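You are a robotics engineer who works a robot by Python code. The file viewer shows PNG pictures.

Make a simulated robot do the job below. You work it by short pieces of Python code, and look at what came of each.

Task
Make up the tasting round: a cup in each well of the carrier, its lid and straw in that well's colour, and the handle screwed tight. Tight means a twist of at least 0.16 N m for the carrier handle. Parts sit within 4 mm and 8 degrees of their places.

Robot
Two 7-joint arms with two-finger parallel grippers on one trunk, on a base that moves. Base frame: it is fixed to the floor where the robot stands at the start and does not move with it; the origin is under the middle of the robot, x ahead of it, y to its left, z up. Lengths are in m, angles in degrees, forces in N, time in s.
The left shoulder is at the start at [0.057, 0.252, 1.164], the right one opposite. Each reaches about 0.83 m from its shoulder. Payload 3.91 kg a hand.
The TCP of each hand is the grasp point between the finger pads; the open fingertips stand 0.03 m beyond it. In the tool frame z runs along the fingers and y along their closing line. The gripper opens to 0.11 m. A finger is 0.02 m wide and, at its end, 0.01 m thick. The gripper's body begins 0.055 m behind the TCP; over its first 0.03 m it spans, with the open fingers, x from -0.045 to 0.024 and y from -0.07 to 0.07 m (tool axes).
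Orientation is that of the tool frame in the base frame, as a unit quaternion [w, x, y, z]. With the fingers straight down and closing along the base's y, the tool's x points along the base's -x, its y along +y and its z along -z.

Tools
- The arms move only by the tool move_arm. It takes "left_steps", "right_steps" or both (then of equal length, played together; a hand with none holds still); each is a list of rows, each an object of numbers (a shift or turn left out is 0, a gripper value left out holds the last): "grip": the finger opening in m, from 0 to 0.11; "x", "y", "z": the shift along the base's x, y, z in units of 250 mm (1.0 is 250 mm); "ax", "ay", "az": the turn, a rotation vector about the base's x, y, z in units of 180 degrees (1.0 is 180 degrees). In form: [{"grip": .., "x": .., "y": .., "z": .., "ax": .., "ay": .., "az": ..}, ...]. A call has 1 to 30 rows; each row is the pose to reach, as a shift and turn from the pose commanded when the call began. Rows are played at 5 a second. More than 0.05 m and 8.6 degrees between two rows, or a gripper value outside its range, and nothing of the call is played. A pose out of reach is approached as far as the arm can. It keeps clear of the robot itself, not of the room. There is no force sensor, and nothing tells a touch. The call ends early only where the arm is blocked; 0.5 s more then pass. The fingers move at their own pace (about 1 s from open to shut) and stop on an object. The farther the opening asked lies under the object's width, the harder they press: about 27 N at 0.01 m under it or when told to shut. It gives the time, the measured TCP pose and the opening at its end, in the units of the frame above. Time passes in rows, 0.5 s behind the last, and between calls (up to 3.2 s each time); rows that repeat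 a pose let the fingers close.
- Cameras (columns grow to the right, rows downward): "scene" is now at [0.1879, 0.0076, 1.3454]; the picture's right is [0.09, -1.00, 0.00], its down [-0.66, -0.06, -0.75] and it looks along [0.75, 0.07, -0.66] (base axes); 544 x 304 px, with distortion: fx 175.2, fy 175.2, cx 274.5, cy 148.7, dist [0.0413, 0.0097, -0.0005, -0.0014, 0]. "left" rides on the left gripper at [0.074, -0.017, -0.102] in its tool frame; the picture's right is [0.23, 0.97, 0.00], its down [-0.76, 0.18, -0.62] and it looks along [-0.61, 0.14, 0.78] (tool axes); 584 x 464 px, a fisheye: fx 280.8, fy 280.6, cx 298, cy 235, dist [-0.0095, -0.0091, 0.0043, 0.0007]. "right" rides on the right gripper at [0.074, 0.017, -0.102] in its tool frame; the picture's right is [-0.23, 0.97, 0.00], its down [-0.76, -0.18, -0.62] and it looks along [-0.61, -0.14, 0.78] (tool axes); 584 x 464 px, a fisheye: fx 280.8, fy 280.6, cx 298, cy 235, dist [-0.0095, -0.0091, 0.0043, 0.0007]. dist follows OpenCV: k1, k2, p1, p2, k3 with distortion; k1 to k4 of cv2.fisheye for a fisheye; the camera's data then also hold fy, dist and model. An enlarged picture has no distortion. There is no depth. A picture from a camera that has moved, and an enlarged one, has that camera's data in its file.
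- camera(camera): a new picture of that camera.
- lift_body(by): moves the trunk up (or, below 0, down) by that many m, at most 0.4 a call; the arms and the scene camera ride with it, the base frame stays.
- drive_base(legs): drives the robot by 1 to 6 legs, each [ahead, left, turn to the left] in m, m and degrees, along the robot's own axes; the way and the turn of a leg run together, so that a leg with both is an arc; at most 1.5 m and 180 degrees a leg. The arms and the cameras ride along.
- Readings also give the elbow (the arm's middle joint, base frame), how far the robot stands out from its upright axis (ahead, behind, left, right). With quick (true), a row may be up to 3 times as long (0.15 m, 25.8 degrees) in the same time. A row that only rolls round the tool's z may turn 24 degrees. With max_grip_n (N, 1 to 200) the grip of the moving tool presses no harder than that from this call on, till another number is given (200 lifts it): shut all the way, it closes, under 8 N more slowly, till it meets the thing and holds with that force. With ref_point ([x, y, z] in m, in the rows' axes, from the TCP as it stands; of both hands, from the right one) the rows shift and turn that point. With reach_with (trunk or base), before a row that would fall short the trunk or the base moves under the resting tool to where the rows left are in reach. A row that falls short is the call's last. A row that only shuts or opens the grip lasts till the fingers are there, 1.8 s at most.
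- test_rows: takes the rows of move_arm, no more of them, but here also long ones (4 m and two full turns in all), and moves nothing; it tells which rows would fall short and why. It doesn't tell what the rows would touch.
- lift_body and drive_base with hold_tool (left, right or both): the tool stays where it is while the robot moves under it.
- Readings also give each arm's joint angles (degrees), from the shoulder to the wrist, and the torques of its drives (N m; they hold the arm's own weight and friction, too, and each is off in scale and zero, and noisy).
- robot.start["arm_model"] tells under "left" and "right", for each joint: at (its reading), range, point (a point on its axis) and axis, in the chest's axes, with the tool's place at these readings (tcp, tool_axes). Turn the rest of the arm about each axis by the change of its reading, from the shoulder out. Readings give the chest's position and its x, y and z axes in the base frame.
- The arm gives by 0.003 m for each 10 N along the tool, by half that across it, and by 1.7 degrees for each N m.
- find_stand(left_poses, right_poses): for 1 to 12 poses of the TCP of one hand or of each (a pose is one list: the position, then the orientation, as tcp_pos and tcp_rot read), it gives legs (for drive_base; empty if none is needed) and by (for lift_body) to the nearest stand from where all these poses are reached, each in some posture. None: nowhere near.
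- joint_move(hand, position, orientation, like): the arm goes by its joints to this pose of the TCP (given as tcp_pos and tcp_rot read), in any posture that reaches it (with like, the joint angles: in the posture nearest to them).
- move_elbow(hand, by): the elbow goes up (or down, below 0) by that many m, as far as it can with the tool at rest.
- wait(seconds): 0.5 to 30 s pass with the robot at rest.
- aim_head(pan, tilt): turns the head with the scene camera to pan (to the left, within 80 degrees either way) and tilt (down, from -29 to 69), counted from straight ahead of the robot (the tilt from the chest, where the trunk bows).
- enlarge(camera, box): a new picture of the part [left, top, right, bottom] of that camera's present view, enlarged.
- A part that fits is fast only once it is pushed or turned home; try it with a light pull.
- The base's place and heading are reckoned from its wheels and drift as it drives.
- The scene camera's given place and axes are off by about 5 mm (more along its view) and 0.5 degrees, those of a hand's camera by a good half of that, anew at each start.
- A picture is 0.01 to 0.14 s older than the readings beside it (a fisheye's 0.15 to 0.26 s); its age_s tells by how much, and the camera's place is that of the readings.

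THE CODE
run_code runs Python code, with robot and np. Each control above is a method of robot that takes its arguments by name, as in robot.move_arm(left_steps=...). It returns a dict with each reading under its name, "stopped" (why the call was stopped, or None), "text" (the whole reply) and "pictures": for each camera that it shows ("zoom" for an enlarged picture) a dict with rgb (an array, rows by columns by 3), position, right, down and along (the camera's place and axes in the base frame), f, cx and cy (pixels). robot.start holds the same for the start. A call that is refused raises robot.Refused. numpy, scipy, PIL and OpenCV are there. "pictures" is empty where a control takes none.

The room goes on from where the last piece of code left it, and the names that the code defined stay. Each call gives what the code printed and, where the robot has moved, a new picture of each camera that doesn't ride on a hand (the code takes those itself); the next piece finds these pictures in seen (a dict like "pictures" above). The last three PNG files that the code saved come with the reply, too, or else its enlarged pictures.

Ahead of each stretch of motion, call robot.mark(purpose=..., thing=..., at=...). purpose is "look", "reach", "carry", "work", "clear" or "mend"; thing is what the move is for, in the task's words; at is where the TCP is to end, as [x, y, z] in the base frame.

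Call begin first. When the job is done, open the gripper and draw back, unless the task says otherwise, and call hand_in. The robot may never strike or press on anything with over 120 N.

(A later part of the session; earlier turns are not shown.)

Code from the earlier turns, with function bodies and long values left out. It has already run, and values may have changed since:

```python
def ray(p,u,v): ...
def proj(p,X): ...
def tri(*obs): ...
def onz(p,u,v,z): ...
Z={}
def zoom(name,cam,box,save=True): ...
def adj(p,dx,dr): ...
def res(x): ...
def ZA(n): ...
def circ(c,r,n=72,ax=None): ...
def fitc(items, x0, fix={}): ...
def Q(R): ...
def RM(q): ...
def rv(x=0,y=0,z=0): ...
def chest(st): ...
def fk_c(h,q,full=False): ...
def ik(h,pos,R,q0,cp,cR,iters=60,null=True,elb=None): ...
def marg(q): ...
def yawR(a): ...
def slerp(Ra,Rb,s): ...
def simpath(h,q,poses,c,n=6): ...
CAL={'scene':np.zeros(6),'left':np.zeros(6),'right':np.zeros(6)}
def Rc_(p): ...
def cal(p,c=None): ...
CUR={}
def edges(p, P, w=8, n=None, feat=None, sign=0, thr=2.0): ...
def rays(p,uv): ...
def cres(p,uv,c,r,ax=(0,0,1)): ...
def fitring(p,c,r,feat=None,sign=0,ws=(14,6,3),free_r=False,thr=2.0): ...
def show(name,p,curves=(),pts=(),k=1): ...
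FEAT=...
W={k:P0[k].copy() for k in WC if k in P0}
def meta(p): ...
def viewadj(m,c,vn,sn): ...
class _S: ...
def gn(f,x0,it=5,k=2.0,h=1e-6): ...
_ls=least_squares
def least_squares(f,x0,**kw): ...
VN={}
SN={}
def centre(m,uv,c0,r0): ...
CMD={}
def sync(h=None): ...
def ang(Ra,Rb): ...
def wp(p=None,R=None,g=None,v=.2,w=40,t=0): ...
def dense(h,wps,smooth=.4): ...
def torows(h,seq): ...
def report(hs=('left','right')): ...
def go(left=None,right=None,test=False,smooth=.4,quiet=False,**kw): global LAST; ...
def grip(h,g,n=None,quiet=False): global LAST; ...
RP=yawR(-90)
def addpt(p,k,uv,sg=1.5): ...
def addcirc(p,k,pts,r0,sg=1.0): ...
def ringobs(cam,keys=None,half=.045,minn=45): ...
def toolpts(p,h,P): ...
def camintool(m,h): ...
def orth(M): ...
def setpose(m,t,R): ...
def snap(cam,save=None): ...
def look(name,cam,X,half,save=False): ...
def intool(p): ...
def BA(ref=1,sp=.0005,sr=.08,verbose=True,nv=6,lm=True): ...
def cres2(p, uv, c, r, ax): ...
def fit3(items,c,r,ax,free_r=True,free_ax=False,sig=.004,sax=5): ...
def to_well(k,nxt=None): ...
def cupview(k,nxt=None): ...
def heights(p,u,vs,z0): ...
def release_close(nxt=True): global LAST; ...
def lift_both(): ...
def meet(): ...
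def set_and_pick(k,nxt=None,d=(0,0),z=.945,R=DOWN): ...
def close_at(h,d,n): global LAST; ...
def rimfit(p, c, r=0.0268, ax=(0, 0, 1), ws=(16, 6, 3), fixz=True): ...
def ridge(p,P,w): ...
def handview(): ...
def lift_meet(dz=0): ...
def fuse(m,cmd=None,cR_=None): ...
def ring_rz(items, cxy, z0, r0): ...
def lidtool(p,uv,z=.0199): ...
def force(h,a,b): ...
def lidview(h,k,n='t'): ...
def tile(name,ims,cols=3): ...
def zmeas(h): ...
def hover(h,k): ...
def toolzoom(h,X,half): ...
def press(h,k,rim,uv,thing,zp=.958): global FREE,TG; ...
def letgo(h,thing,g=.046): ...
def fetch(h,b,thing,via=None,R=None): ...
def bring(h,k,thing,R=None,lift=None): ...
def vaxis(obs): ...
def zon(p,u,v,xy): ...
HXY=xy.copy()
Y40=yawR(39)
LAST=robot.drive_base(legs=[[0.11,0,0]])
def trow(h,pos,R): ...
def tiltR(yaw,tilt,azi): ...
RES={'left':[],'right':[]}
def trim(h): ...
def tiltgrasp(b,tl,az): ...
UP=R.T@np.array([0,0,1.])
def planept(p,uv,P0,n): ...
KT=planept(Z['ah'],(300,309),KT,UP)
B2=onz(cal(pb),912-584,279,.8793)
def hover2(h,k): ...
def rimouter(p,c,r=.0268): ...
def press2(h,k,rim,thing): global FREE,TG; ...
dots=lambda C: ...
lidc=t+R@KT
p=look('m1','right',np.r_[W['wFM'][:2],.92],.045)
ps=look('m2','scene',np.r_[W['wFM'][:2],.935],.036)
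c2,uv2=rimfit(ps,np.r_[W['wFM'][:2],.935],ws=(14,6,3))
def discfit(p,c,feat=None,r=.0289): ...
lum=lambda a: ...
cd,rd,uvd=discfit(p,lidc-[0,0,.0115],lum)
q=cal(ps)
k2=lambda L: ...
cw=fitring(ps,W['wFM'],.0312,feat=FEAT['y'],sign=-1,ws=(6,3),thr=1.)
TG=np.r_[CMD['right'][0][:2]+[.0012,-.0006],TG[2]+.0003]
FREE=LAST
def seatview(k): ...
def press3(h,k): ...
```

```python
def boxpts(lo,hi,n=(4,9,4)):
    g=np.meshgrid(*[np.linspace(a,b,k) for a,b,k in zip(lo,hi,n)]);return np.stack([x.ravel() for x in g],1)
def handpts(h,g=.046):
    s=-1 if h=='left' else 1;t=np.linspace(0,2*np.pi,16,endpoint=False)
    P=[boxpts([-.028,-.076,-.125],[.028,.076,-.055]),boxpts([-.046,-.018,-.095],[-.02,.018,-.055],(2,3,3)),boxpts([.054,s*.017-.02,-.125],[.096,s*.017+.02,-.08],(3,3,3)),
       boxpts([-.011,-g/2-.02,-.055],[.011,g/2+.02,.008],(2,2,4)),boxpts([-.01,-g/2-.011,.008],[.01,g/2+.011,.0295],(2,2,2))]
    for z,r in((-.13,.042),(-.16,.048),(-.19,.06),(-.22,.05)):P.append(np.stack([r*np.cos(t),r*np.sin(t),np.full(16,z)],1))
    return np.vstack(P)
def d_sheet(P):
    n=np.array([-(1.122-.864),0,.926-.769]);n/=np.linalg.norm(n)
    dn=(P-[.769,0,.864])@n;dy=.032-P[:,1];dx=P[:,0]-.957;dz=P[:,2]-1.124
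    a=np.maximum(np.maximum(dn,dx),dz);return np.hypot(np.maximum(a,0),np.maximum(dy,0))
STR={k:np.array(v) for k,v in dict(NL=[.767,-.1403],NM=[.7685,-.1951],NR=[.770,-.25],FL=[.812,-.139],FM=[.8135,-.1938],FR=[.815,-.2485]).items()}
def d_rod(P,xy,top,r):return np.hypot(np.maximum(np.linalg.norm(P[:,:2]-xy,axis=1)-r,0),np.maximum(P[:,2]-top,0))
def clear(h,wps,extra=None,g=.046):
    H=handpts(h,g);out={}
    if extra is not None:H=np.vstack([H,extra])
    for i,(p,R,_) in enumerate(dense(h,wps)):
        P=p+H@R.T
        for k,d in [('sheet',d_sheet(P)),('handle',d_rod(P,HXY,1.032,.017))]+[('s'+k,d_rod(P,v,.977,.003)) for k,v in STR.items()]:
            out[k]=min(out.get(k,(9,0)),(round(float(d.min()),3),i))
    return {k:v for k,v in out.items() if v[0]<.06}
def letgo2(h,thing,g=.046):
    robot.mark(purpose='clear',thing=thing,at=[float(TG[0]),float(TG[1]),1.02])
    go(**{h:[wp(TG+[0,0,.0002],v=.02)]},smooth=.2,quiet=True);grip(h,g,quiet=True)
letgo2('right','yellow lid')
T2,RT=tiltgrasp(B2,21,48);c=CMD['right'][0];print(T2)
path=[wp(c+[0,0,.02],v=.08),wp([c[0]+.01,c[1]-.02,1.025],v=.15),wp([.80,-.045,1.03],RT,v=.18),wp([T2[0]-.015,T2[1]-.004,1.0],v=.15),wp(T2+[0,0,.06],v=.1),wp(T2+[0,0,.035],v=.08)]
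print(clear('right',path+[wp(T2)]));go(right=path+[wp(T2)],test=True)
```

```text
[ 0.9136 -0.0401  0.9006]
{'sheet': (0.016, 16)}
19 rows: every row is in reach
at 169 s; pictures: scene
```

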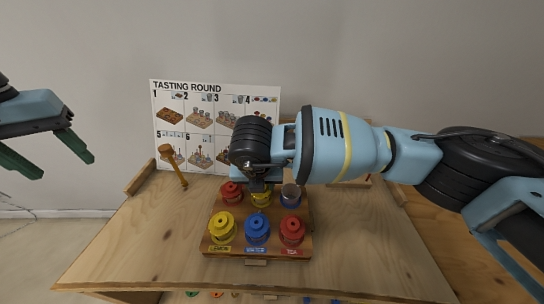

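```python
TL,AZ=22,53
T2,RT=tiltgrasp(B2,TL,AZ)
path=[wp(c+[0,0,.02],v=.08),wp([c[0]+.01,c[1]-.02,1.025],v=.15),wp([.80,-.045,1.03],RT,v=.18),wp([T2[0]-.015,T2[1]-.004,1.0],v=.15),wp(T2+[0,0,.06],v=.1),wp(T2+[0,0,.035],v=.08)]
print(clear('right',path+[wp(T2)]));go(right=path+[wp(T2)],test=True)
robot.mark(purpose='reach',thing='blue lid',at=[float(v) for v in T2])
go(right=path);trim('right')
for c_ in('scene','right'):snap(c_)
tile('t',[show(None,look('lid','right',B2-[0,0,.005],.04),[B2[None]]),show(None,CUR['right']),show(None,look('a','scene',[.88,-.02,.99],.12))])
```

```text
{'sheet': (0.023, 15), 'sFL': (0.058, 18)}
19 rows: every row is in reach
19 rows
t 173.1 stopped None
right [ 0.9136 -0.0404  0.934 ] err mm [-0.1  0.5 -1.6] deg [0.13 0.15 0.17] w 0.0457 
   q [107.0, -2.5, -77.9, 25.3, -94.0, 69.2, -28.3] tq [17.03, 0.47, 4.59, 2.31, 0.15, -0.41, 0.01] el [0.5833, -0.2108, 1.1264]
trim right [-0.1  0.1 -0.4] [0.01 0.03 0.02]
at 173 s; pictures: scene, t.png
```

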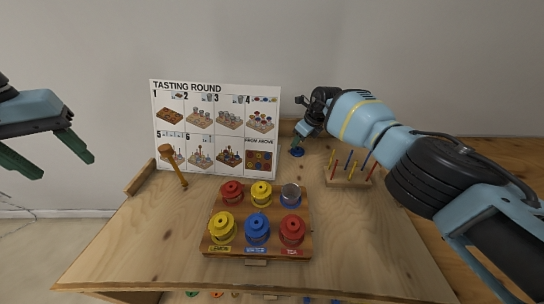

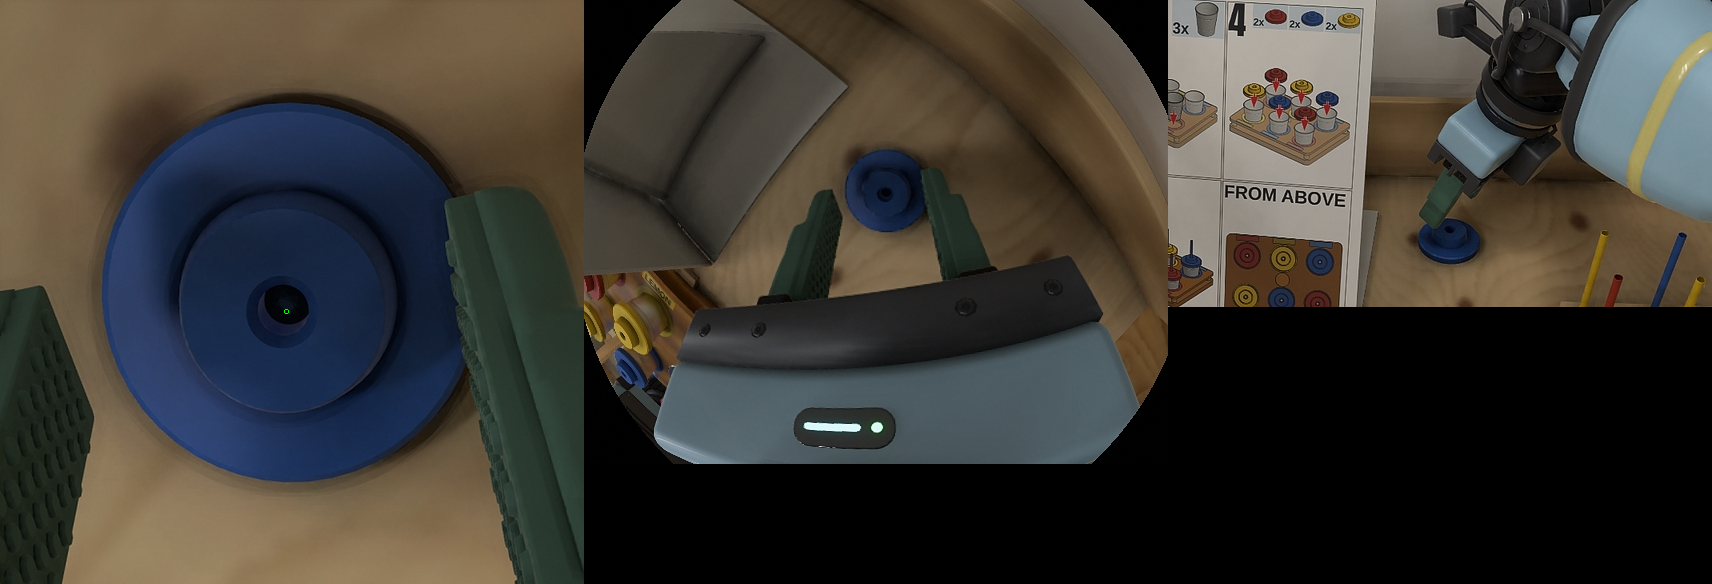

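```python
B2=onz(cal(Z['lid']),282,312,.8793);print(B2)
TL=24;T2,RT=tiltgrasp(B2,TL,AZ-1)
go(right=[wp(T2+[0,0,.012],RT,g=.044,v=.05),wp(T2,v=.03)]);trim('right')
grip('right',0,20);assert .026<LAST['right_width']<.032
for c_ in('scene','right'):snap(c_)
t,R=CUR['right']['tool'];KT=R.T@(B2-t);UP=R.T@np.array([0,0,1.]);print(KT,UP)
show('a',look('ah','right',B2,.035),[B2[None]]+dots(circ(B2-[0,0,.0115],.0289,16)))
```

```text
[ 0.9174 -0.0349  0.8793]
7 rows
t 174.8 stopped None
right [ 0.9113 -0.0416  0.9016] err mm [-1.2 -0.5  1.1] deg [-0.07 -0.21  0.14] w 0.0446 
   q [103.4, 0.0, -78.6, 29.8, -95.2, 64.0, -26.0] tq [16.45, -0.65, 5.42, 2.15, 0.3, -0.4, -0.04] el [0.584, -0.2241, 1.1059]
trim right [-0.1 -0.1  0.1] [-0.01 -0.03  0.02]
t 176.1 stopped None
right [ 0.9112 -0.0414  0.9015] err mm [-1.2 -0.2  0.9] deg [ 0.04 -0.13  0.14] w 0.0297 
   q [103.4, 0.0, -78.6, 29.8, -95.2, 64.0, -26.0] tq [16.62, -0.04, 5.24, 2.15, 0.23, -0.36, -0.02] el [0.584, -0.2241, 1.1059]
[-0.0012  0.0001  0.0229] [ 0.4078  0.0025 -0.9131]
at 176 s; pictures: scene, a.png
```

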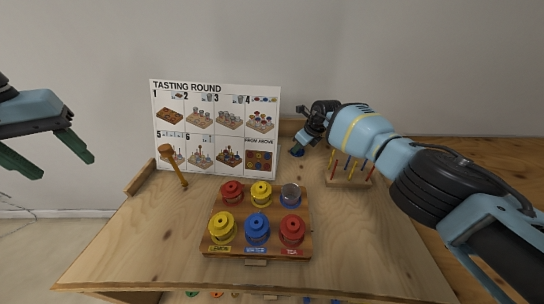

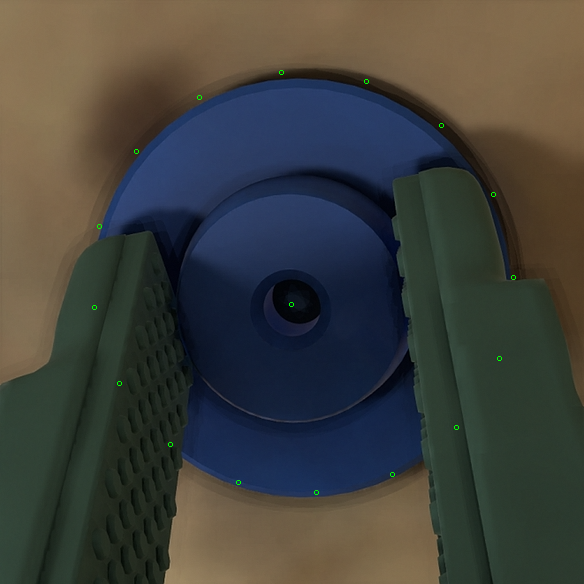

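```python
KT=planept(Z['ah'],(290,310),KT,UP);print(KT)
w=W['wFR'];c0=np.r_[w[:2],.935];ps=look('m2','scene',c0,.04);cr,uv=rimouter(ps,rimfit(ps,c0)[0]);cw=fitring(ps,w,.0311,feat=FEAT['b'],sign=-1,ws=(8,3),thr=1.)
print('rim',(cr-c0)*1000,len(uv),'ring',(cw[0]-w)*1000,len(cw[2]));DC=(cr-cw[0])*[1,1,0]
c=CMD['right'][0];off=-(RT@KT);TG=np.r_[w[:2],.9474]+DC+off
path=[wp(c+[0,0,.025],v=.06),wp([c[0]-.02,c[1]-.008,1.0],v=.13),wp([.80,-.04,1.02],v=.17),wp(TG+[.02,0,.045],v=.17),wp(TG+[0,0,.022],v=.08)]
print(clear('right',path,circ(KT-.012*UP,.03,12,UP),.03))
robot.mark(purpose='carry',thing='blue lid',at=[float(v) for v in TG])
go(right=path);trim('right')
snap('right');snap('scene');t,R=CUR['right']['tool'];lidc=t+R@KT;print('lid',lidc)
p=look('m1','right',np.r_[w[:2],.92],.048);ps=look('m2','scene',c0,.036)
tile('t',[show(None,p,dots(circ(w,.0311,24))),show(None,ps,dots(circ(cr,.0268,24))+dots(circ(lidc-[0,0,.0152],.0289,24)),k=2)])
```

```text
[-0.0018 -0.0002  0.0227]
rim [1.147  0.5713 0.    ] 62 ring [0.6189 0.0897 0.    ] 37
{'sheet': (0.024, 0), 'sFL': (0.055, 0)}
16 rows
t 179.6 stopped None
right [ 0.6724 -0.0152  0.9906] err mm [ 0.2  0.  -0.3] deg [0.   0.01 0.  ] w 0.0297 
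   q [108.7, 26.6, -82.8, 111.5, -106.1, 76.0, 33.0] tq [12.35, 0.78, 10.69, 1.05, -0.29, -0.37, -0.05] el [0.5633, -0.3772, 1.1329]
trim right [ 0.   0.1 -0.1] [-0.01  0.   -0.01]
lid [ 0.6769 -0.009   0.9692]
at 180 s; pictures: scene, t.png
```

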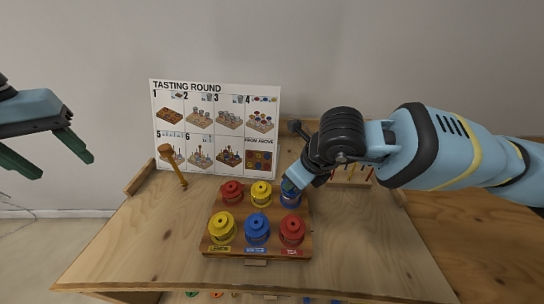

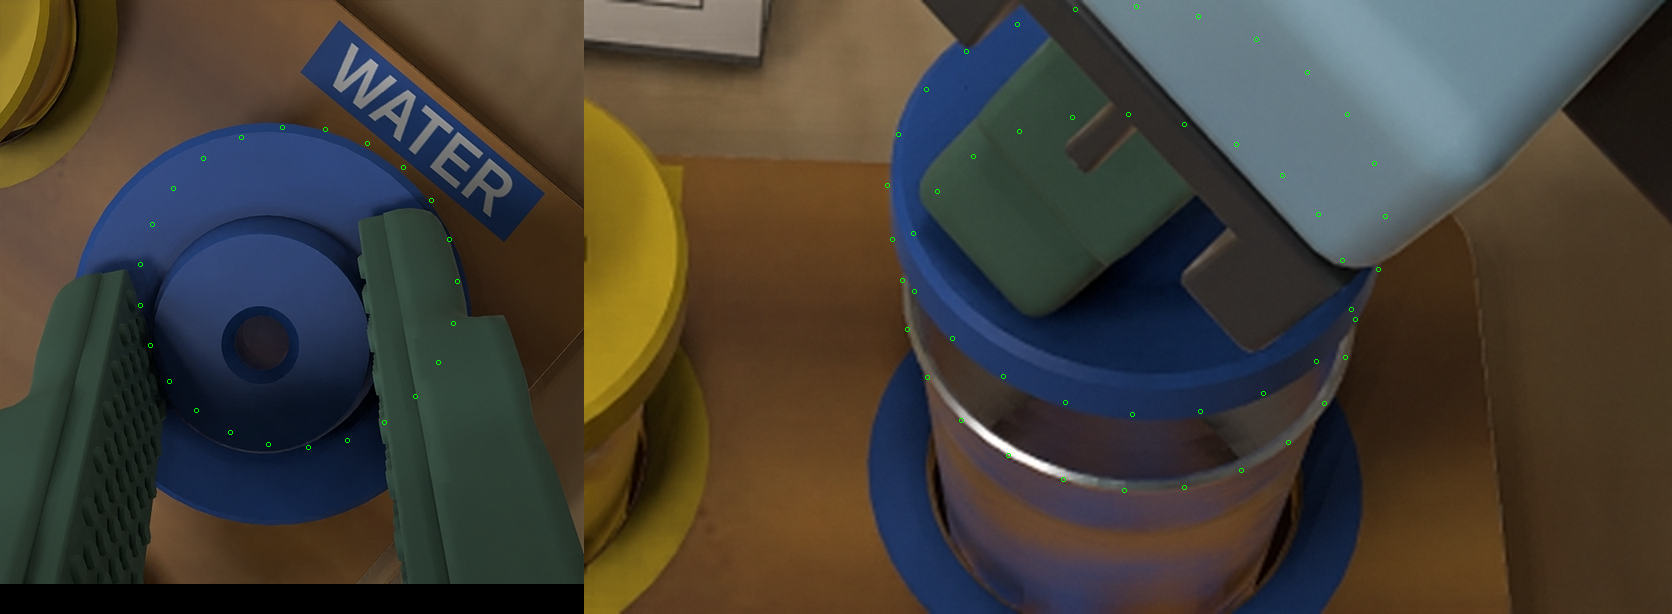

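```python
q=cal(ps)
ls=fitc([(q,k2([(1150,420),(1060,407),(960,352),(1240,407),(1320,358),(1365,295),(890,170),(903,272)]))],[.677,-.009,.955,.0289],{3:.0289,2:lidc[2]-.0152});print('scene lid',ls,'rim',cr,'shift',(cr-ls[0][:3])[:2]*1000)
pn=look('n1','right',W['wFM']+[0,-.015,0],.04);o=fitring(pn,W['wFM'],.0311,feat=lum,sign=0,ws=(10,4),thr=1.)
pl=look('n2','right',np.r_[W['wFM'][:2],.947],.03);sl=look('n3','scene',np.r_[W['wFM'][:2],.947],.03)
print('hand hole',onz(cal(p),260,345,lidc[2]))
tile('t',[show(None,pn,dots(circ(W['wFM'],.0311,36))),show(None,pl,[np.r_[W['wFM'][:2],.9474][None]]),show(None,sl,[np.r_[W['wFM'][:2],.9474][None]])])
```

```text
scene lid (array([ 0.6763, -0.0088,  0.954 ,  0.0289]), 0.46) rim [ 0.6774 -0.0091  0.935 ] shift [ 1.0571 -0.2595]
hand hole [ 0.6769 -0.0091  0.9692]
at 180 s; pictures: t.png
```

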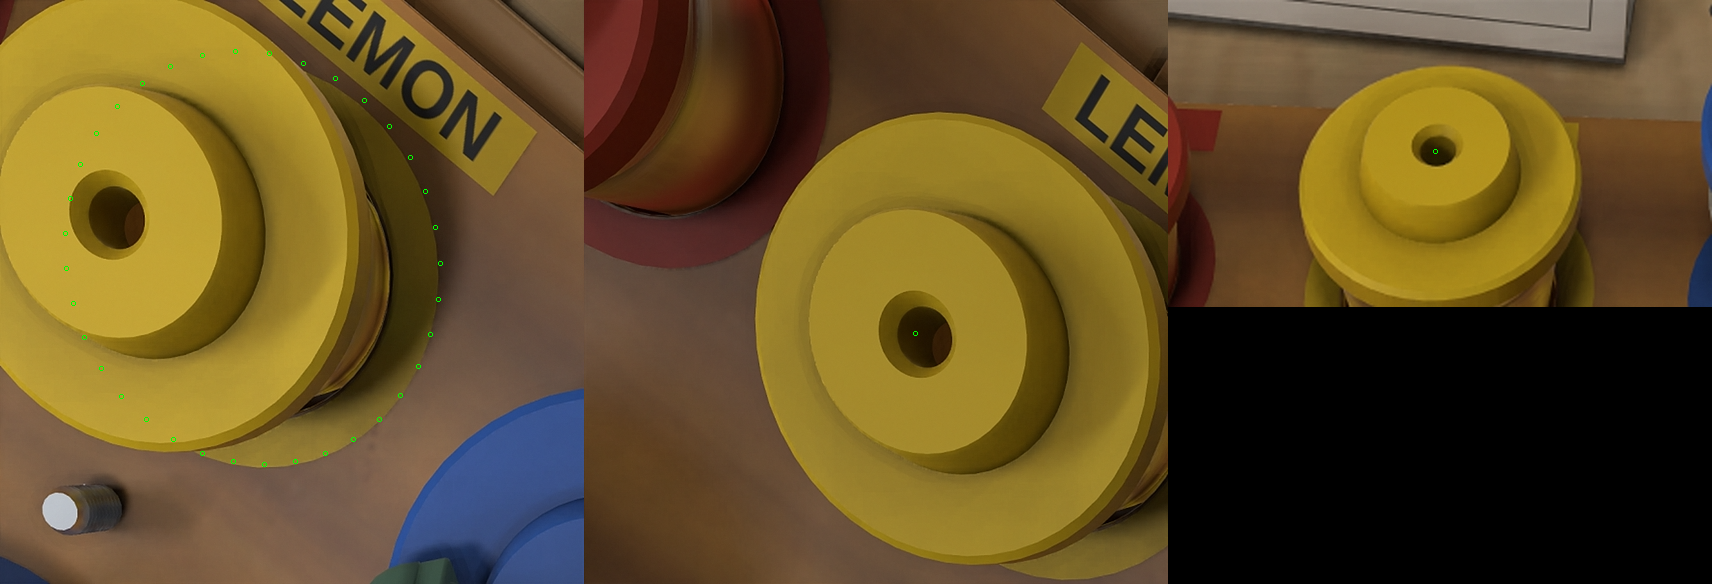

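```python
TG=np.r_[CMD['right'][0][:2]+[.0003,-.0001],TG[2]];FREE=LAST
robot.mark(purpose='work',thing='blue lid',at=[float(v) for v in TG])
go(right=[wp(TG+[0,0,.012],v=.04),wp(TG+[0,0,-.0005],v=.02)])
print(np.array(zmeas('right'))-TG[2],force('right',FREE,LAST).round(1));seatview('wFR')
```

```text
7 rows
t 181.2 stopped None
right [ 0.672  -0.0152  0.97  ] err mm [-0.6  0.1  1.6] deg [-0.01 -0.    0.11] w 0.0297 
   q [106.6, 26.6, -84.1, 111.4, -108.6, 74.5, 33.0] tq [11.12, 1.07, 9.55, 0.93, -0.21, -0.34, -0.07] el [0.5625, -0.3794, 1.1195]
[0.0011 0.0001 0.0009] [-0.4 -0.7  3. ]
at 181 s; pictures: scene, t.png
```

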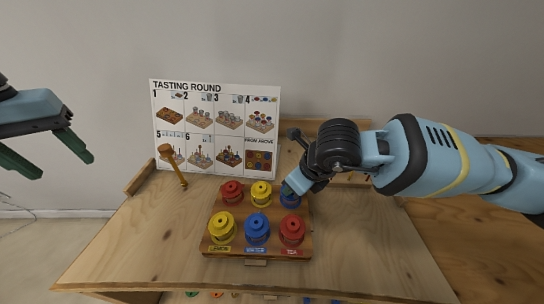

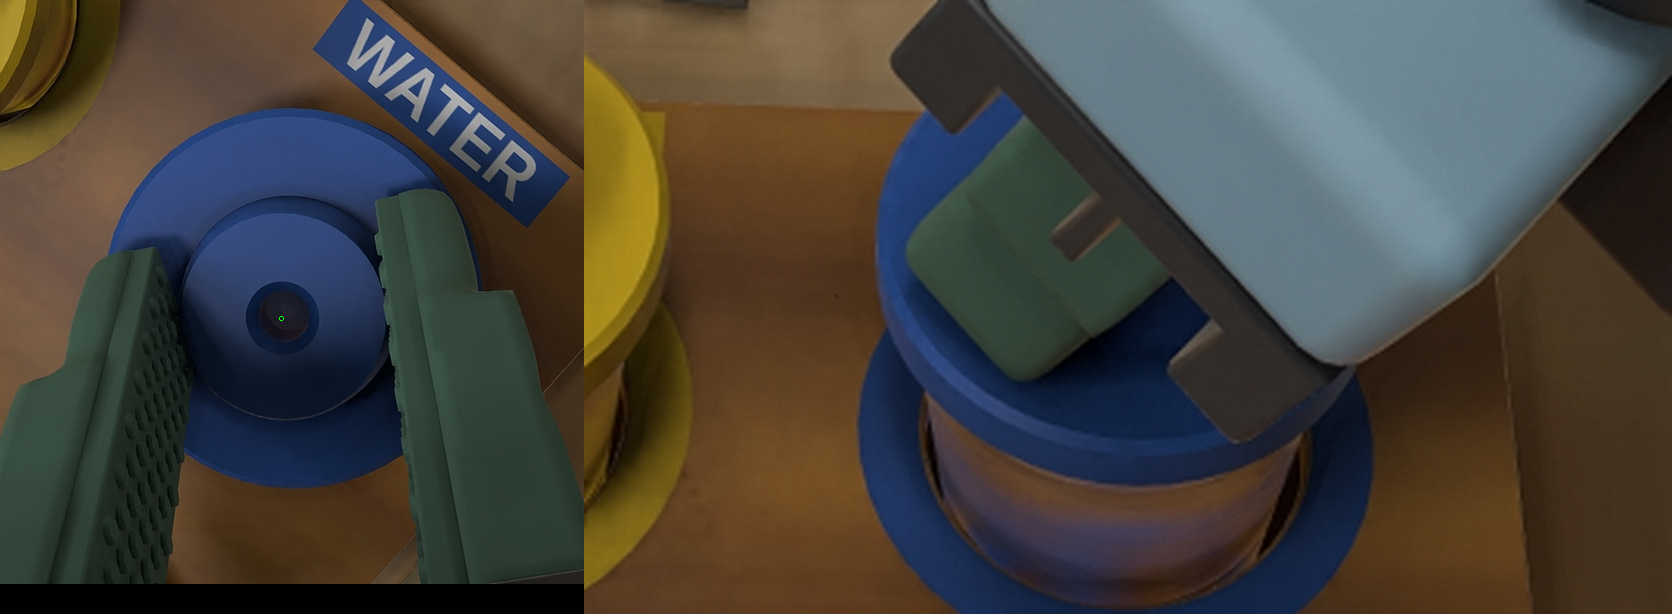

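```python
press3('right','wFR')
```

```text
[ 0.0002 -0.001  -0.0004] [-2.3 -2.3 18.6] 0.0298
[0.0053 0.0055 0.0053] [ 0.4  0.7 -0.7] 0.0298
at 183 s; pictures: scene, t.png
```

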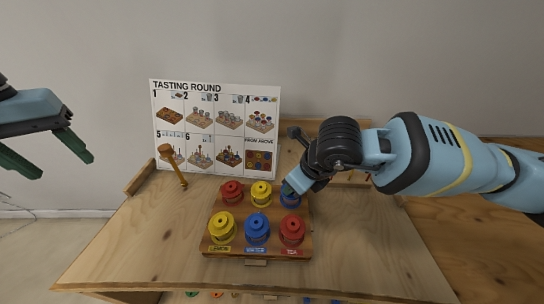

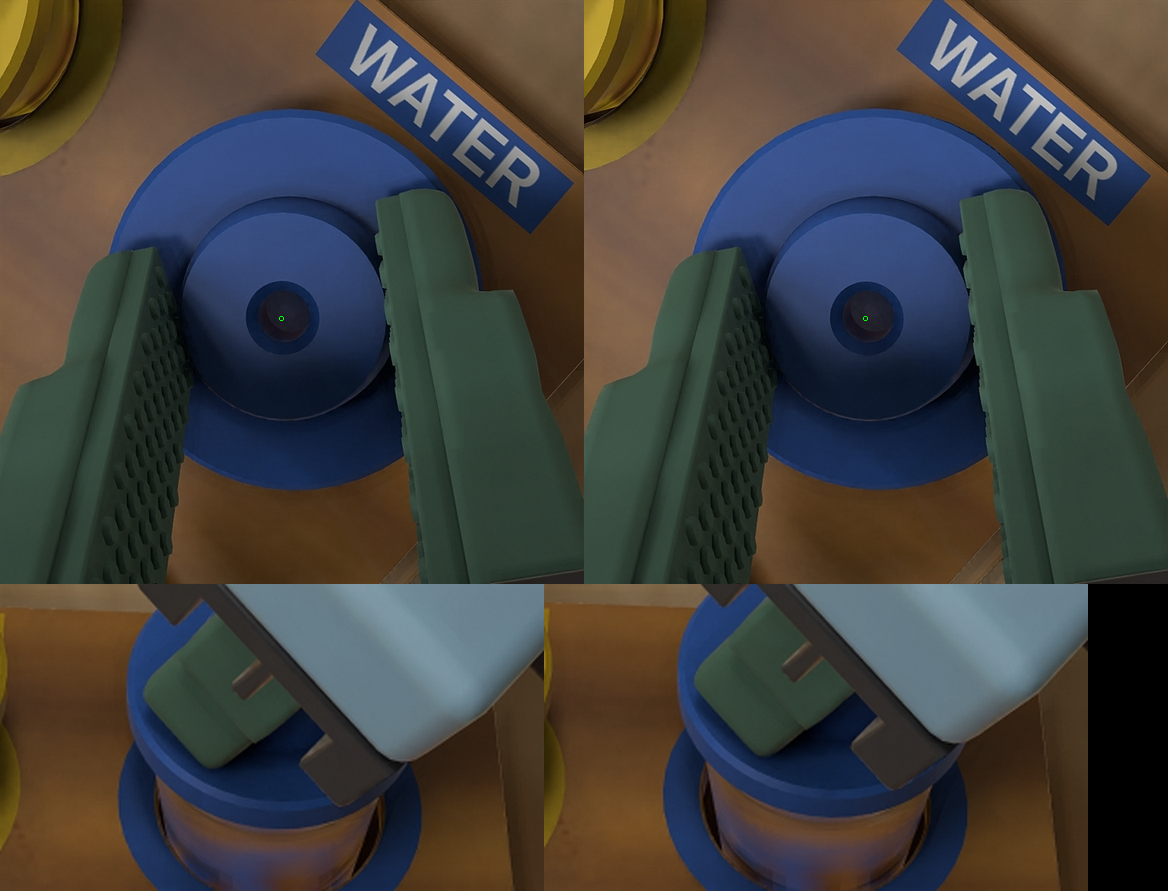

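```python
letgo2('right','blue lid')
rk=cal(Z['rack']);S=cal(dict(Z['Sstr'],cam='scene'));sn=SN[0]
S=viewadj(dict(Z['Sstr'],cam='scene'),CAL['scene'],VN['0S'],SN[0])
TOP={}
for k,a,b,ba,bb in(('NL',(151,238),(262,113),(127,215),(237.5,224)),('FL',(324,186),(250,74),(241,180),(227,184)),('NM',(176,429),(352,115),(149,358),(320.5,227)),('FM',(318,394),(336,76),(249,330),(306.5,186)),('FR',(313,537),(423,78),(254,445),(386,189))):
    X,e=tri((rk,*a),(S,*b));Y,e2=tri((rk,*ba),(S,*bb));TOP[k]=X;print(k,X,e,Y,e2)
TOP['NR']=onz(S,445,117,np.mean([v[2] for v in TOP.values()]));print(TOP['NR'])
d=(TOP['FL']-rk['position'])@rk['along'];print('straw dia',25/rk['f']*d)
```

```text
NL [ 0.7627 -0.1381  0.9769] [0.4, 0.4] [ 0.7659 -0.139   0.8875] [1.0, 1.0]
FL [ 0.8076 -0.137   0.9774] [0.3, 0.3] [ 0.8102 -0.1378  0.8877] [0.6, 0.6]
NM [ 0.7648 -0.1927  0.9767] [0.1, 0.1] [ 0.7685 -0.1945  0.8861] [0.6, 0.6]
FM [ 0.8099 -0.1917  0.9768] [0.2, 0.2] [ 0.8132 -0.1928  0.8867] [0.7, 0.7]
FR [ 0.8118 -0.2464  0.9766] [0.3, 0.3] [ 0.8157 -0.2482  0.8852] [0.4, 0.4]
[ 0.7665 -0.2483  0.9769]
straw dia 0.006493495694554763
at 185 s; pictures: scene
```

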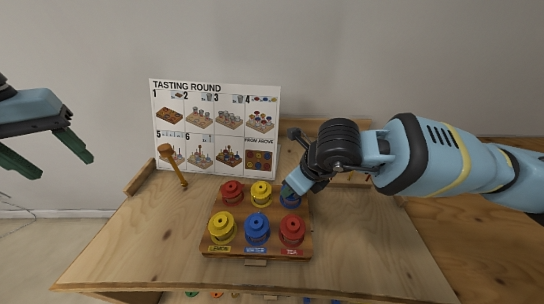

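```python
c=CMD['right'][0];s=(TOP['NL']+[.001,0,0])
robot.mark(purpose='reach',thing='red straw',at=[float(s[0]),float(s[1]),.981])
path=[wp(c+[0,0,.02],v=.08),wp([c[0]+.01,c[1]-.015,1.03],v=.14),wp([s[0]-.01,s[1]+.015,1.04],RP,.022,v=.15),wp([s[0],s[1],1.022],v=.08)]
print(clear('right',path))
go(right=path);trim('right')
for c_ in('scene','right'):snap(c_)
p=look('st','right',[.79,-.175,.94],.065);ps=look('sts','scene',[.79,-.195,.93],.065)
tile('t',[show(None,p,[v[None] for v in TOP.values()]),show(None,ps,[v[None] for v in TOP.values()],k=2)])
```

```text
{'sNL': (0.032, 10), 'sNM': (0.055, 11), 'sFL': (0.021, 11), 'sFM': (0.048, 11)}
12 rows
t 187.7 stopped None
right [ 0.7643 -0.1374  1.0222] err mm [0.6 0.7 0.2] deg [-0.08  0.08  0.16] w 0.0217 
   q [116.8, 25.6, -84.4, 81.2, -88.9, 96.9, -34.7] tq [14.29, 1.14, 9.93, 0.74, -0.06, -0.05, -0.01] el [0.5681, -0.3694, 1.1753]
trim right [ 0.   0.1 -0. ] [-0.01  0.01  0.01]
at 188 s; pictures: scene, t.png
```

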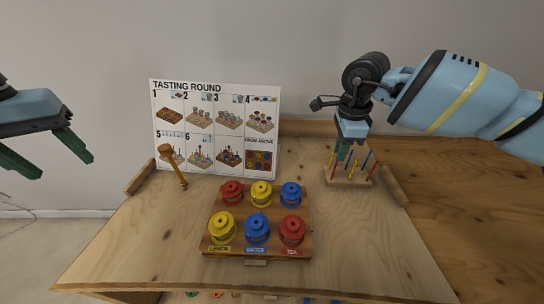

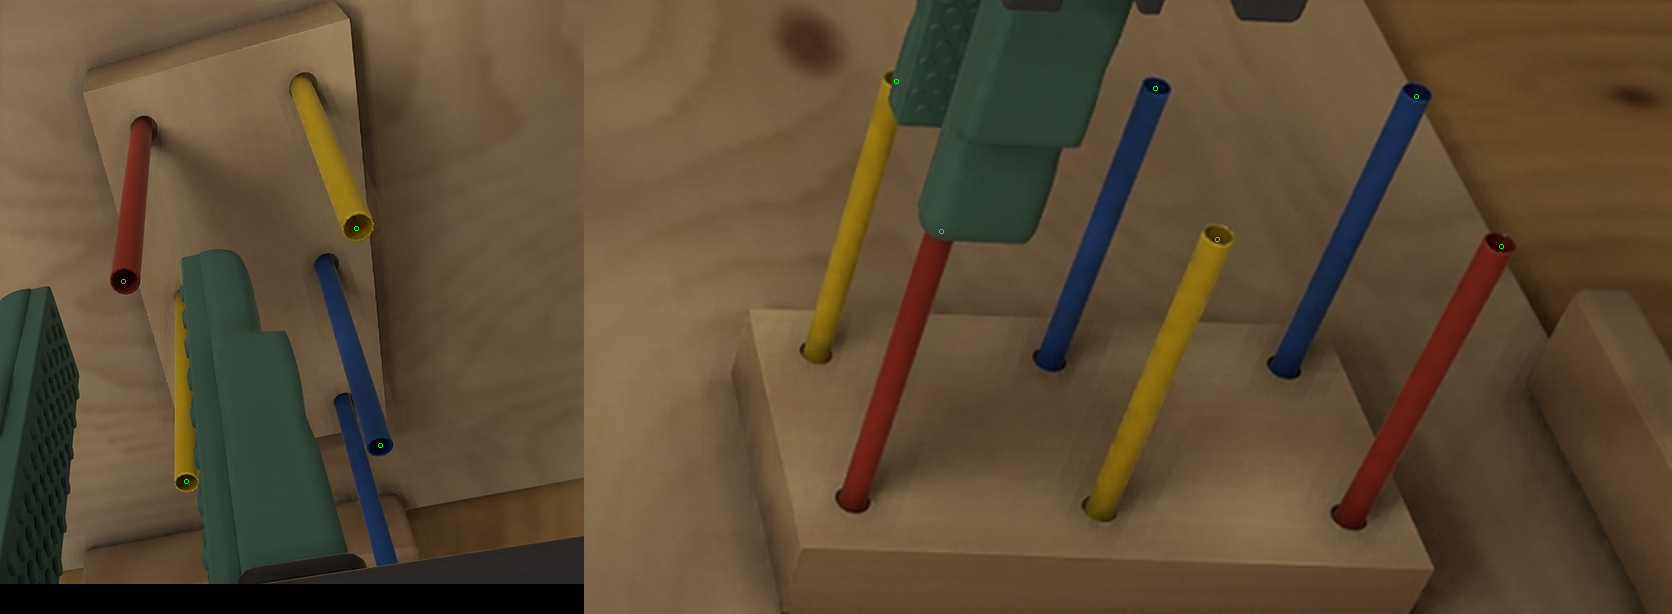

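```python
qr,qs=cal(p),cal(ps);kk=lambda u,v:k2([(u,v)])[0]
for k,a,b in(('NL',(144,127),(853,499)),('FL',(303,84),(816,353)),('FM',(327,264),(1049,360)),('FR',(343,399),(1284,367))):print(k,tri((qr,*a),(qs,*kk(*b))),TOP[k])
for k,a,b in(('NM',(186,482),(1217,236)),('FM',(380,446),(1156,87))):print('top',k,tri((qr,*a),(qs,*kk(*b))))
sNL=onz(qr,125,280,.977);print(sNL,'dia',29/p['f']*((sNL-qr['position'])@qr['along']))
```

```text
NL (array([ 0.7672, -0.139 ,  0.8873]), [0.5, 0.5]) [ 0.7627 -0.1381  0.9769]
FL (array([ 0.8119, -0.1376,  0.8869]), [0.4, 0.4]) [ 0.8076 -0.137   0.9774]
FM (array([ 0.8138, -0.1928,  0.8869]), [0.2, 0.2]) [ 0.8099 -0.1917  0.9768]
FR (array([ 0.8151, -0.2471,  0.887 ]), [0.7, 0.7]) [ 0.8118 -0.2464  0.9766]
top NM (array([ 0.7648, -0.1923,  0.9774]), [0.1, 0.1])
top FM (array([ 0.8097, -0.1914,  0.9774]), [0.2, 0.2])
[ 0.763  -0.1379  0.977 ] dia 0.0056654291248510015
at 188 s; pictures: none, as the robot has not moved
```

```python
HOLE={k:np.array(v) for k,v in dict(NL=[.7668,-.1385],FL=[.8115,-.1374],NM=[.7686,-.1930],FM=[.8135,-.1922],FR=[.8150,-.2468],NR=[.7702,-.2480]).items()}
s=HOLE['NL']
go(right=[wp([s[0]-.001,s[1],1.005],v=.06),wp([s[0],s[1],.981],v=.05)]);trim('right')
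grip('right',.001,10)
snap('right');snap('scene')
tile('t',[show(None,look('a','right',np.r_[s,.93],.04)),show(None,look('a','scene',np.r_[s,.93],.06))])
```

```text
6 rows
t 189.2 stopped None
right [ 0.7669 -0.1381  0.9826] err mm [0.1 0.4 1.6] deg [-0.07  0.07  0.15] w 0.0217 
   q [113.2, 25.8, -86.0, 81.1, -91.7, 93.3, -35.1] tq [14.42, 1.14, 10.08, 1.04, 0.0, -0.05, 0.0] el [0.5678, -0.3727, 1.1586]
trim right [0.  0.1 0.1] [-0.01  0.    0.01]
t 191.2 stopped None
right [ 0.7669 -0.1382  0.9826] err mm [0.1 0.2 1.5] deg [-0.06  0.07  0.06] w 0.005 
   q [113.2, 25.8, -86.0, 81.1, -91.7, 93.3, -35.1] tq [14.54, 0.63, 10.22, 0.84, -0.01, 0.02, -0.02] el [0.5678, -0.3727, 1.1586]
at 191 s; pictures: scene, t.png
```

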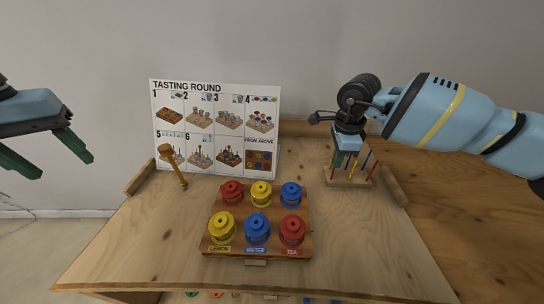

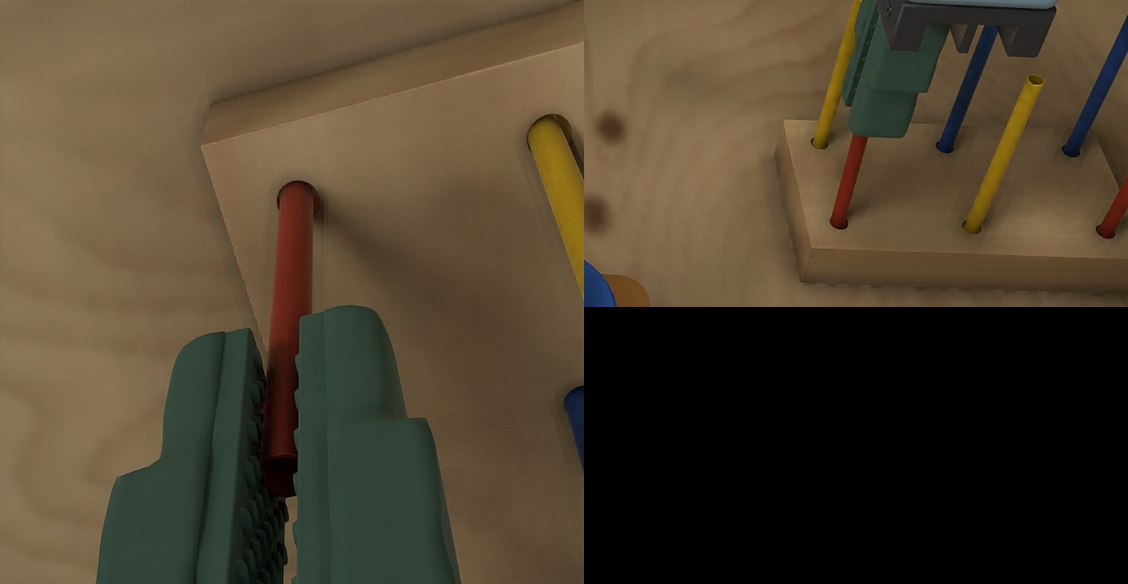

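```python
def bring_straw(k,thing,z=1.08):
    c=CMD['right'][0];w=W[k];u=(w-c)*[1,1,0];u/=np.linalg.norm(u)
    robot.mark(purpose='carry',thing=thing,at=[float(w[0]),float(w[1]),1.0])
    go(right=[wp(c+[0,0,.03],v=.06),wp(c+[0,0,.06],v=.12),wp(np.r_[(c+.025*u)[:2],1.095],v=.15),wp(np.r_[(w-.015*u)[:2],1.095],v=.2),wp([w[0],w[1],z],v=.06)]);trim('right')
    strawview(k)
def strawview(k):
    for c_ in('scene','right'):snap(c_)
    h=np.r_[W[k][:2],.9474];p=look('sr','right',h+[0,0,.015],.028);ps=look('ss','scene',h+[0,0,.02],.03)
    t,R=CUR['right']['tool'];ax=[(t+R@[0,0,z])[None] for z in(.04,.06,.08,.10,.11)]
    tile('t',[show(None,p,ax+[h[None]]),show(None,ps,ax+[h[None]],k=2)])
bring_straw('wFL','red straw')
```

```text
17 rows: right hand would fall short: row 15, 16, 17 (row 15: the arm would meet the robot's body; short by 0.012 m and 0.0 degrees; no clear posture reaches the last pose from here; it does with the base 0.1 m ahead and 0.0 to the left; it does with the tool turned by [11.0, 11.0, 0.0] degrees about the base axes; with reach_with the robot looks for a place from which the rows are in reach)
Traceback (most recent call last):
  File "code96", line 12, in <module>
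    bring_straw('wFL','red straw')
    ~~~~~~~~~~~^^^^^^^^^^^^^^^^^^^
  File "code96", line 5, in bring_straw
    go(right=[wp(c+[0,0,.03],v=.06),wp(c+[0,0,.06],v=.12),wp(np.r_[(c+.025*u)[:2],1.095],v=.15),wp(np.r_[(w-.015*u)[:2],1.095],v=.2),wp([w[0],w[1],z],v=.06)]);trim('right')
    ~~^^^^^^^^^^^^^^^^^^^^^^^^^^^^^^^^^^^^^^^^^^^^^^^^^^^^^^^^^^^^^^^^^^^^^^^^^^^^^^^^^^^^^^^^^^^^^^^^^^^^^^^^^^^^^^^^^^^^^^^^^^^^^^^^^^^^^^^^^^^^^^^^^^^^^^^^
  File "code22", line 45, in go
    if not test:raise RuntimeError('not in reach')
                ^^^^^^^^^^^^^^^^^^^^^^^^^^^^^^^^^^
RuntimeError: not in reach
at 191 s; pictures: scene
```

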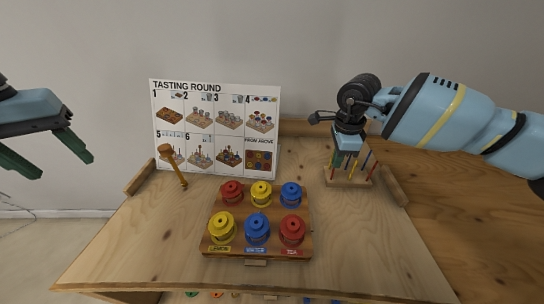

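```python
ps_=[[W[k][0],W[k][1],z]+Q(RP) for k in('wFL','wNL') for z in(1.0,1.095)]+[[.815,-.247,.98]+Q(RP),[.58,-.013,1.0]+Q(RP)]
print(robot.find_stand(right_poses=ps_,left_poses=[[.727,.333,1.035]+Q(Y40),[.626,.071,1.12]+Q(Y40)])['text'])
c=CMD['right'][0]
for dx,dy in((0,0),(.01,.04),(.01,.06),(.01,.08),(.01,.10)):
    out=[]
    for k in('wFL','wNL'):
        w=W[k]+[dx,-dy,0];r=robot.test_rows(right_steps=[trow('right',[c[0],c[1],1.095],RP),trow('right',[w[0],w[1],1.095],RP),trow('right',[w[0],w[1],.995],RP)]);out.append(r['text'][:110])
    print(dx,dy,out)
```

```text
legs: None
by: None
0 0 ["right hand would fall short: row 2, 3 (row 2: the arm would meet the robot's body; short by 0.021 m and 0.0 de", 'every row is in reach']
0.01 0.04 ['every row is in reach', 'every row is in reach']
0.01 0.06 ['every row is in reach', 'every row is in reach']
0.01 0.08 ['every row is in reach', 'every row is in reach']
0.01 0.1 ['every row is in reach', 'every row is in reach']
at 191 s; pictures: scene
```

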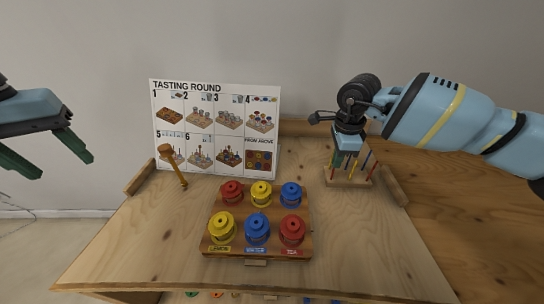

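```python
w=W['wFL'];robot.mark(purpose='carry',thing='red straw',at=[float(w[0]),float(w[1]),1.0])
go(right=[wp(c+[0,0,.03],v=.06),wp(c+[0,0,.06],v=.12),wp([c[0]-.005,c[1]+.015,1.095],v=.15)],quiet=True)
b0=np.array(LAST['robot x, y, heading']);old={h:list(CMD[h]) for h in CMD}
LAST=robot.drive_base(legs=[[-.008,.06,0]]);print(LAST['text']);STAND=3;b1=np.array(LAST['robot x, y, heading'])
for h in CMD:
    Rz=rv(0,0,b1[2]-b0[2]);pred=np.r_[b1[:2],0]+Rz@(old[h][0]-np.r_[b0[:2],0]);meas=np.array(LAST[h+'_tcp_pos']);print(h,(meas-pred)*1000)
    CMD[h]=[np.r_[meas[:2],pred[2]],orth(Rz@old[h][1]+RM(LAST[h+'_tcp_rot'])),old[h][2]];RES[h]=[0]
    trim(h)
```

```text
clock: 194.9
left_tcp_pos: [0.5908, 0.477, 1.1098]
left_tcp_rot: [-0.001, -0.332, 0.943, 0.003]
left_width: 0.054
left_joint angles: [156.1, 77.0, -111.9, 112.9, 105.6, -104.1, 75.2]
left_joint torques: [10.89, -7.71, 6.89, -1.3, 0.13, -0.08, 0.15]
left_elbow: [0.3348, 0.628, 1.2186]
right_tcp_pos: [0.7537, -0.0632, 1.0949]
right_tcp_rot: [0.0, 0.707, 0.708, -0.001]
right_width: 0.005
right_joint angles: [123.6, 22.5, -82.2, 77.3, -84.2, 102.8, -34.4]
right_joint torques: [14.58, 0.32, 9.47, 0.16, -0.06, 0.04, 0.0]
right_elbow: [0.5613, -0.291, 1.2156]
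trunk travel left (down, up): [-0.421, 0.093]
robot x, y, heading: [0.1901, 0.0626, -0.3]
stands out: [0.62, 0.282, 0.641, 0.424]
chest position: [0.2318, 0.0604, 1.1676]
chest axes: [[0.9098, -0.0059, -0.415], [0.0064, 1.0, -0.0003], [0.415, -0.0024, 0.9098]]
head pan, tilt: [5.0, 41.1]
left [ 0.172   0.1836 -1.1838]
trim left [ 0.2  0.1 -0.2] [ 0.   -0.01 -0.02]
right [ 0.5788  0.4046 -0.1   ]
trim right [-0.1  0.2 -0.2] [-0.01 -0.02  0.03]
at 195 s; pictures: scene
```

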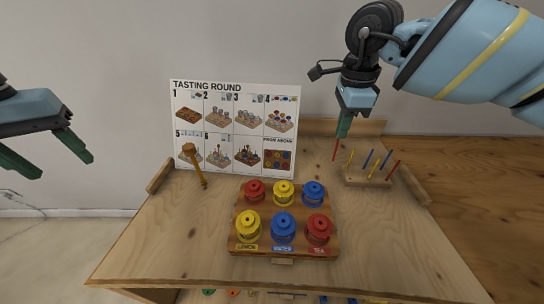

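```python
for c_ in('scene','right'):snap(c_)
t,R=CUR['right']['tool'];ax=[(t+R@[0,0,z])[None] for z in(.04,.06,.08,.10,.11)]
p=look('sr','right',t+R@[0,0,.07],.03);ps=look('ss','scene',t+R@[0,0,.07],.04)
tile('t',[show(None,p,ax),show(None,ps,ax,k=2)])
```

```text
at 195 s; pictures: t.png
```

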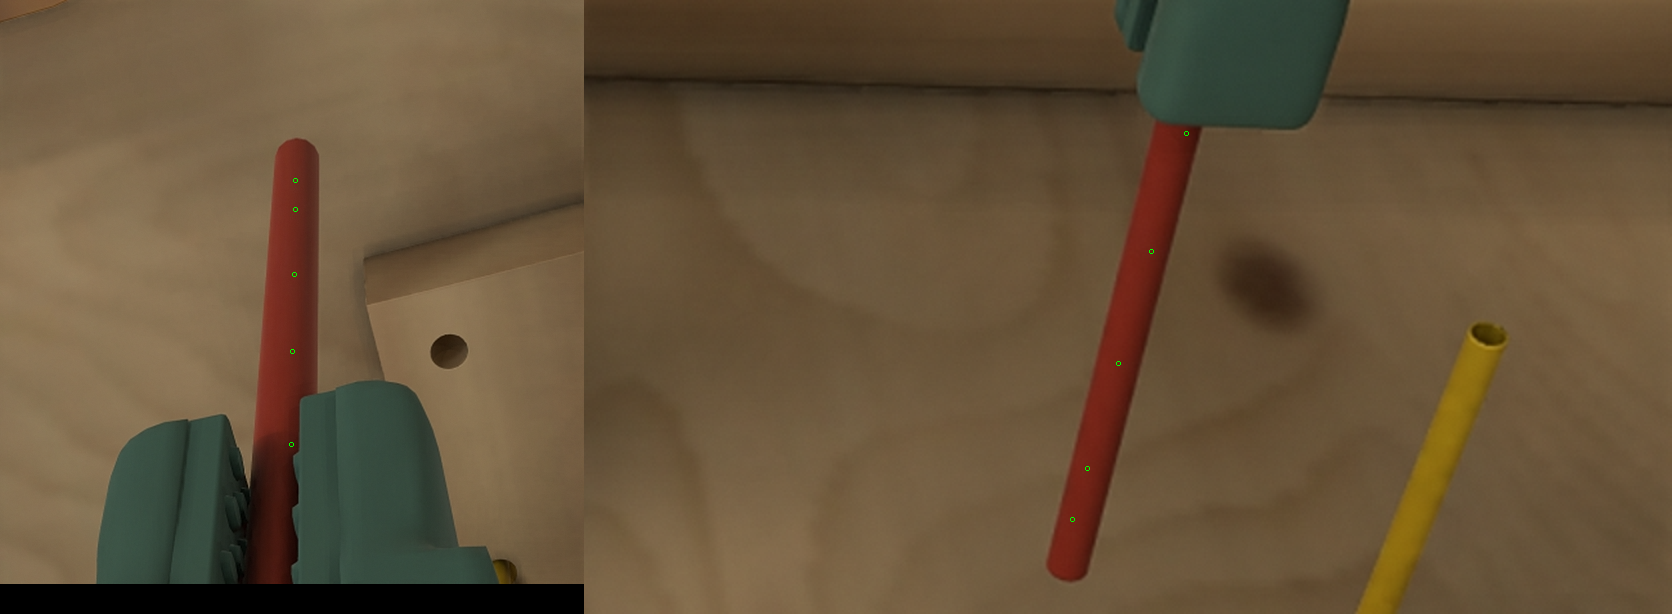

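```python
X,e=tri((cal(p),297,157),(cal(ps),*kk(1067,567)));print(R.T@(X-t)*1000,e)
w=W['wFL']
go(right=[wp([w[0]+.005,w[1]-.015,1.093],RP,v=.2),wp([w[0],w[1],1.076],v=.06)]);trim('right')
def strawview(k):
    for c_ in('scene','right'):snap(c_)
    h=np.r_[W[k][:2],.9474];p=look('sr','right',h+[0,0,.01],.02);ps=look('ss','scene',h+[0,0,.012],.025)
    t,R=CUR['right']['tool'];ax=[(t+R@[0,0,z])[None] for z in(.08,.10,.1185)]
    br=lambda p:dict(p,rgb=(255*(p['rgb']/255.)**.7).astype('uint8'))
    tile('t',[show(None,br(p),ax+[h[None]]),show(None,br(ps),ax+[h[None]],k=2)])
strawview('wFL')
```

```text
[ -0.8361  -0.0211 119.6485] [0.4, 0.4]
10 rows
t 197.1 stopped None
right [0.672  0.1538 1.0743] err mm [ 0.9 -0.4 -1.7] deg [-0.08  0.08  0.08] w 0.005 
   q [123.3, -5.2, -82.6, 70.5, -83.9, 99.1, -13.5] tq [13.22, 2.13, 9.3, 0.17, -0.08, -0.06, -0.02] el [0.5713, -0.1324, 1.2122]
trim right [ 0.2  0.1 -0.7] [-0.02  0.03  0.02]
at 197 s; pictures: scene, t.png
```

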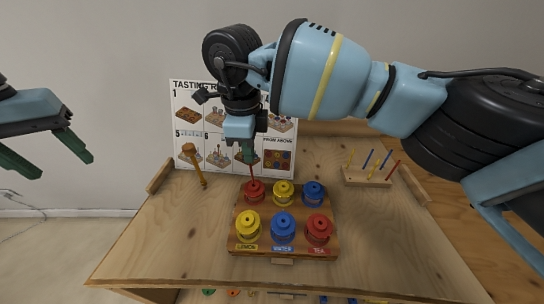

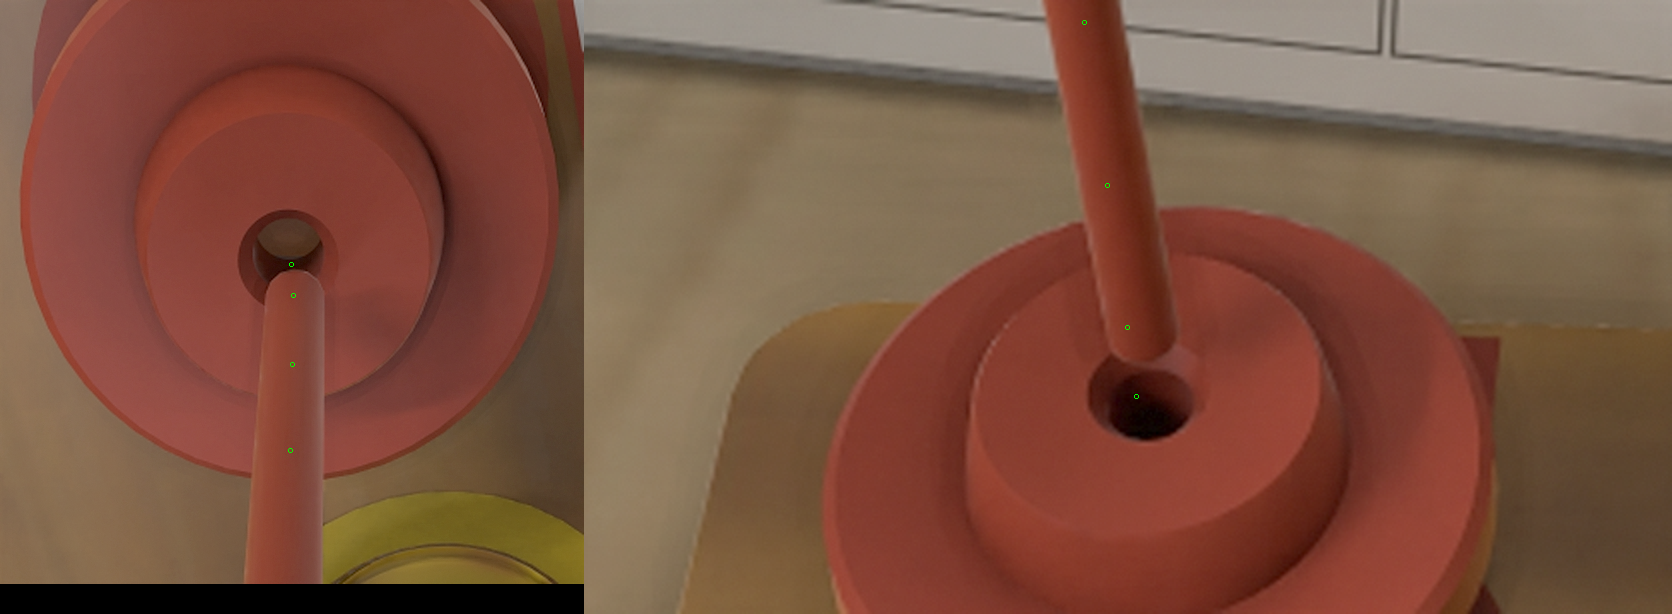

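```python
def aim(hr,tr,hs,ts):
    qr,qs=cal(Z['sr']),cal(Z['ss'])
    H,e1=tri((qr,*hr),(qs,*kk(*hs)));T,e2=tri((qr,*tr),(qs,*kk(*ts)));t,R=CUR['right']['tool']
    print('hole',H,e1,'tip',T,e2,'tip in tool',(R.T@(T-t)*1000).round(1),'shift',((H-T)*1000).round(1));return H-T
def insert(d,thing,depth=.0595):
    global FREE,TG
    FREE=LAST;c=CMD['right'][0];TG=c+d-[0,0,depth];robot.mark(purpose='work',thing=thing,at=[float(v) for v in TG])
    go(right=[wp(c+d*[1,1,.3],v=.015),wp(c+d-[0,0,.006],v=.02)],quiet=True);print('in',np.array(zmeas('right'))-CMD['right'][0][2],force('right',FREE,LAST).round(1))
d=aim((288,258),(295,297),(1143,391),(1141,336))
insert(d,'red straw');strawview('wFL')
```

```text
hole [0.6713 0.1543 0.9474] [0.7, 0.7] tip [0.6714 0.1533 0.9551] [0.2, 0.2] tip in tool [ -0.8   0.1 119.8] shift [-0.2  1.  -7.8]
in [ 0.0005 -0.0003  0.0008] [-0.1 -0.1  0.6]
at 199 s; pictures: scene, t.png
```

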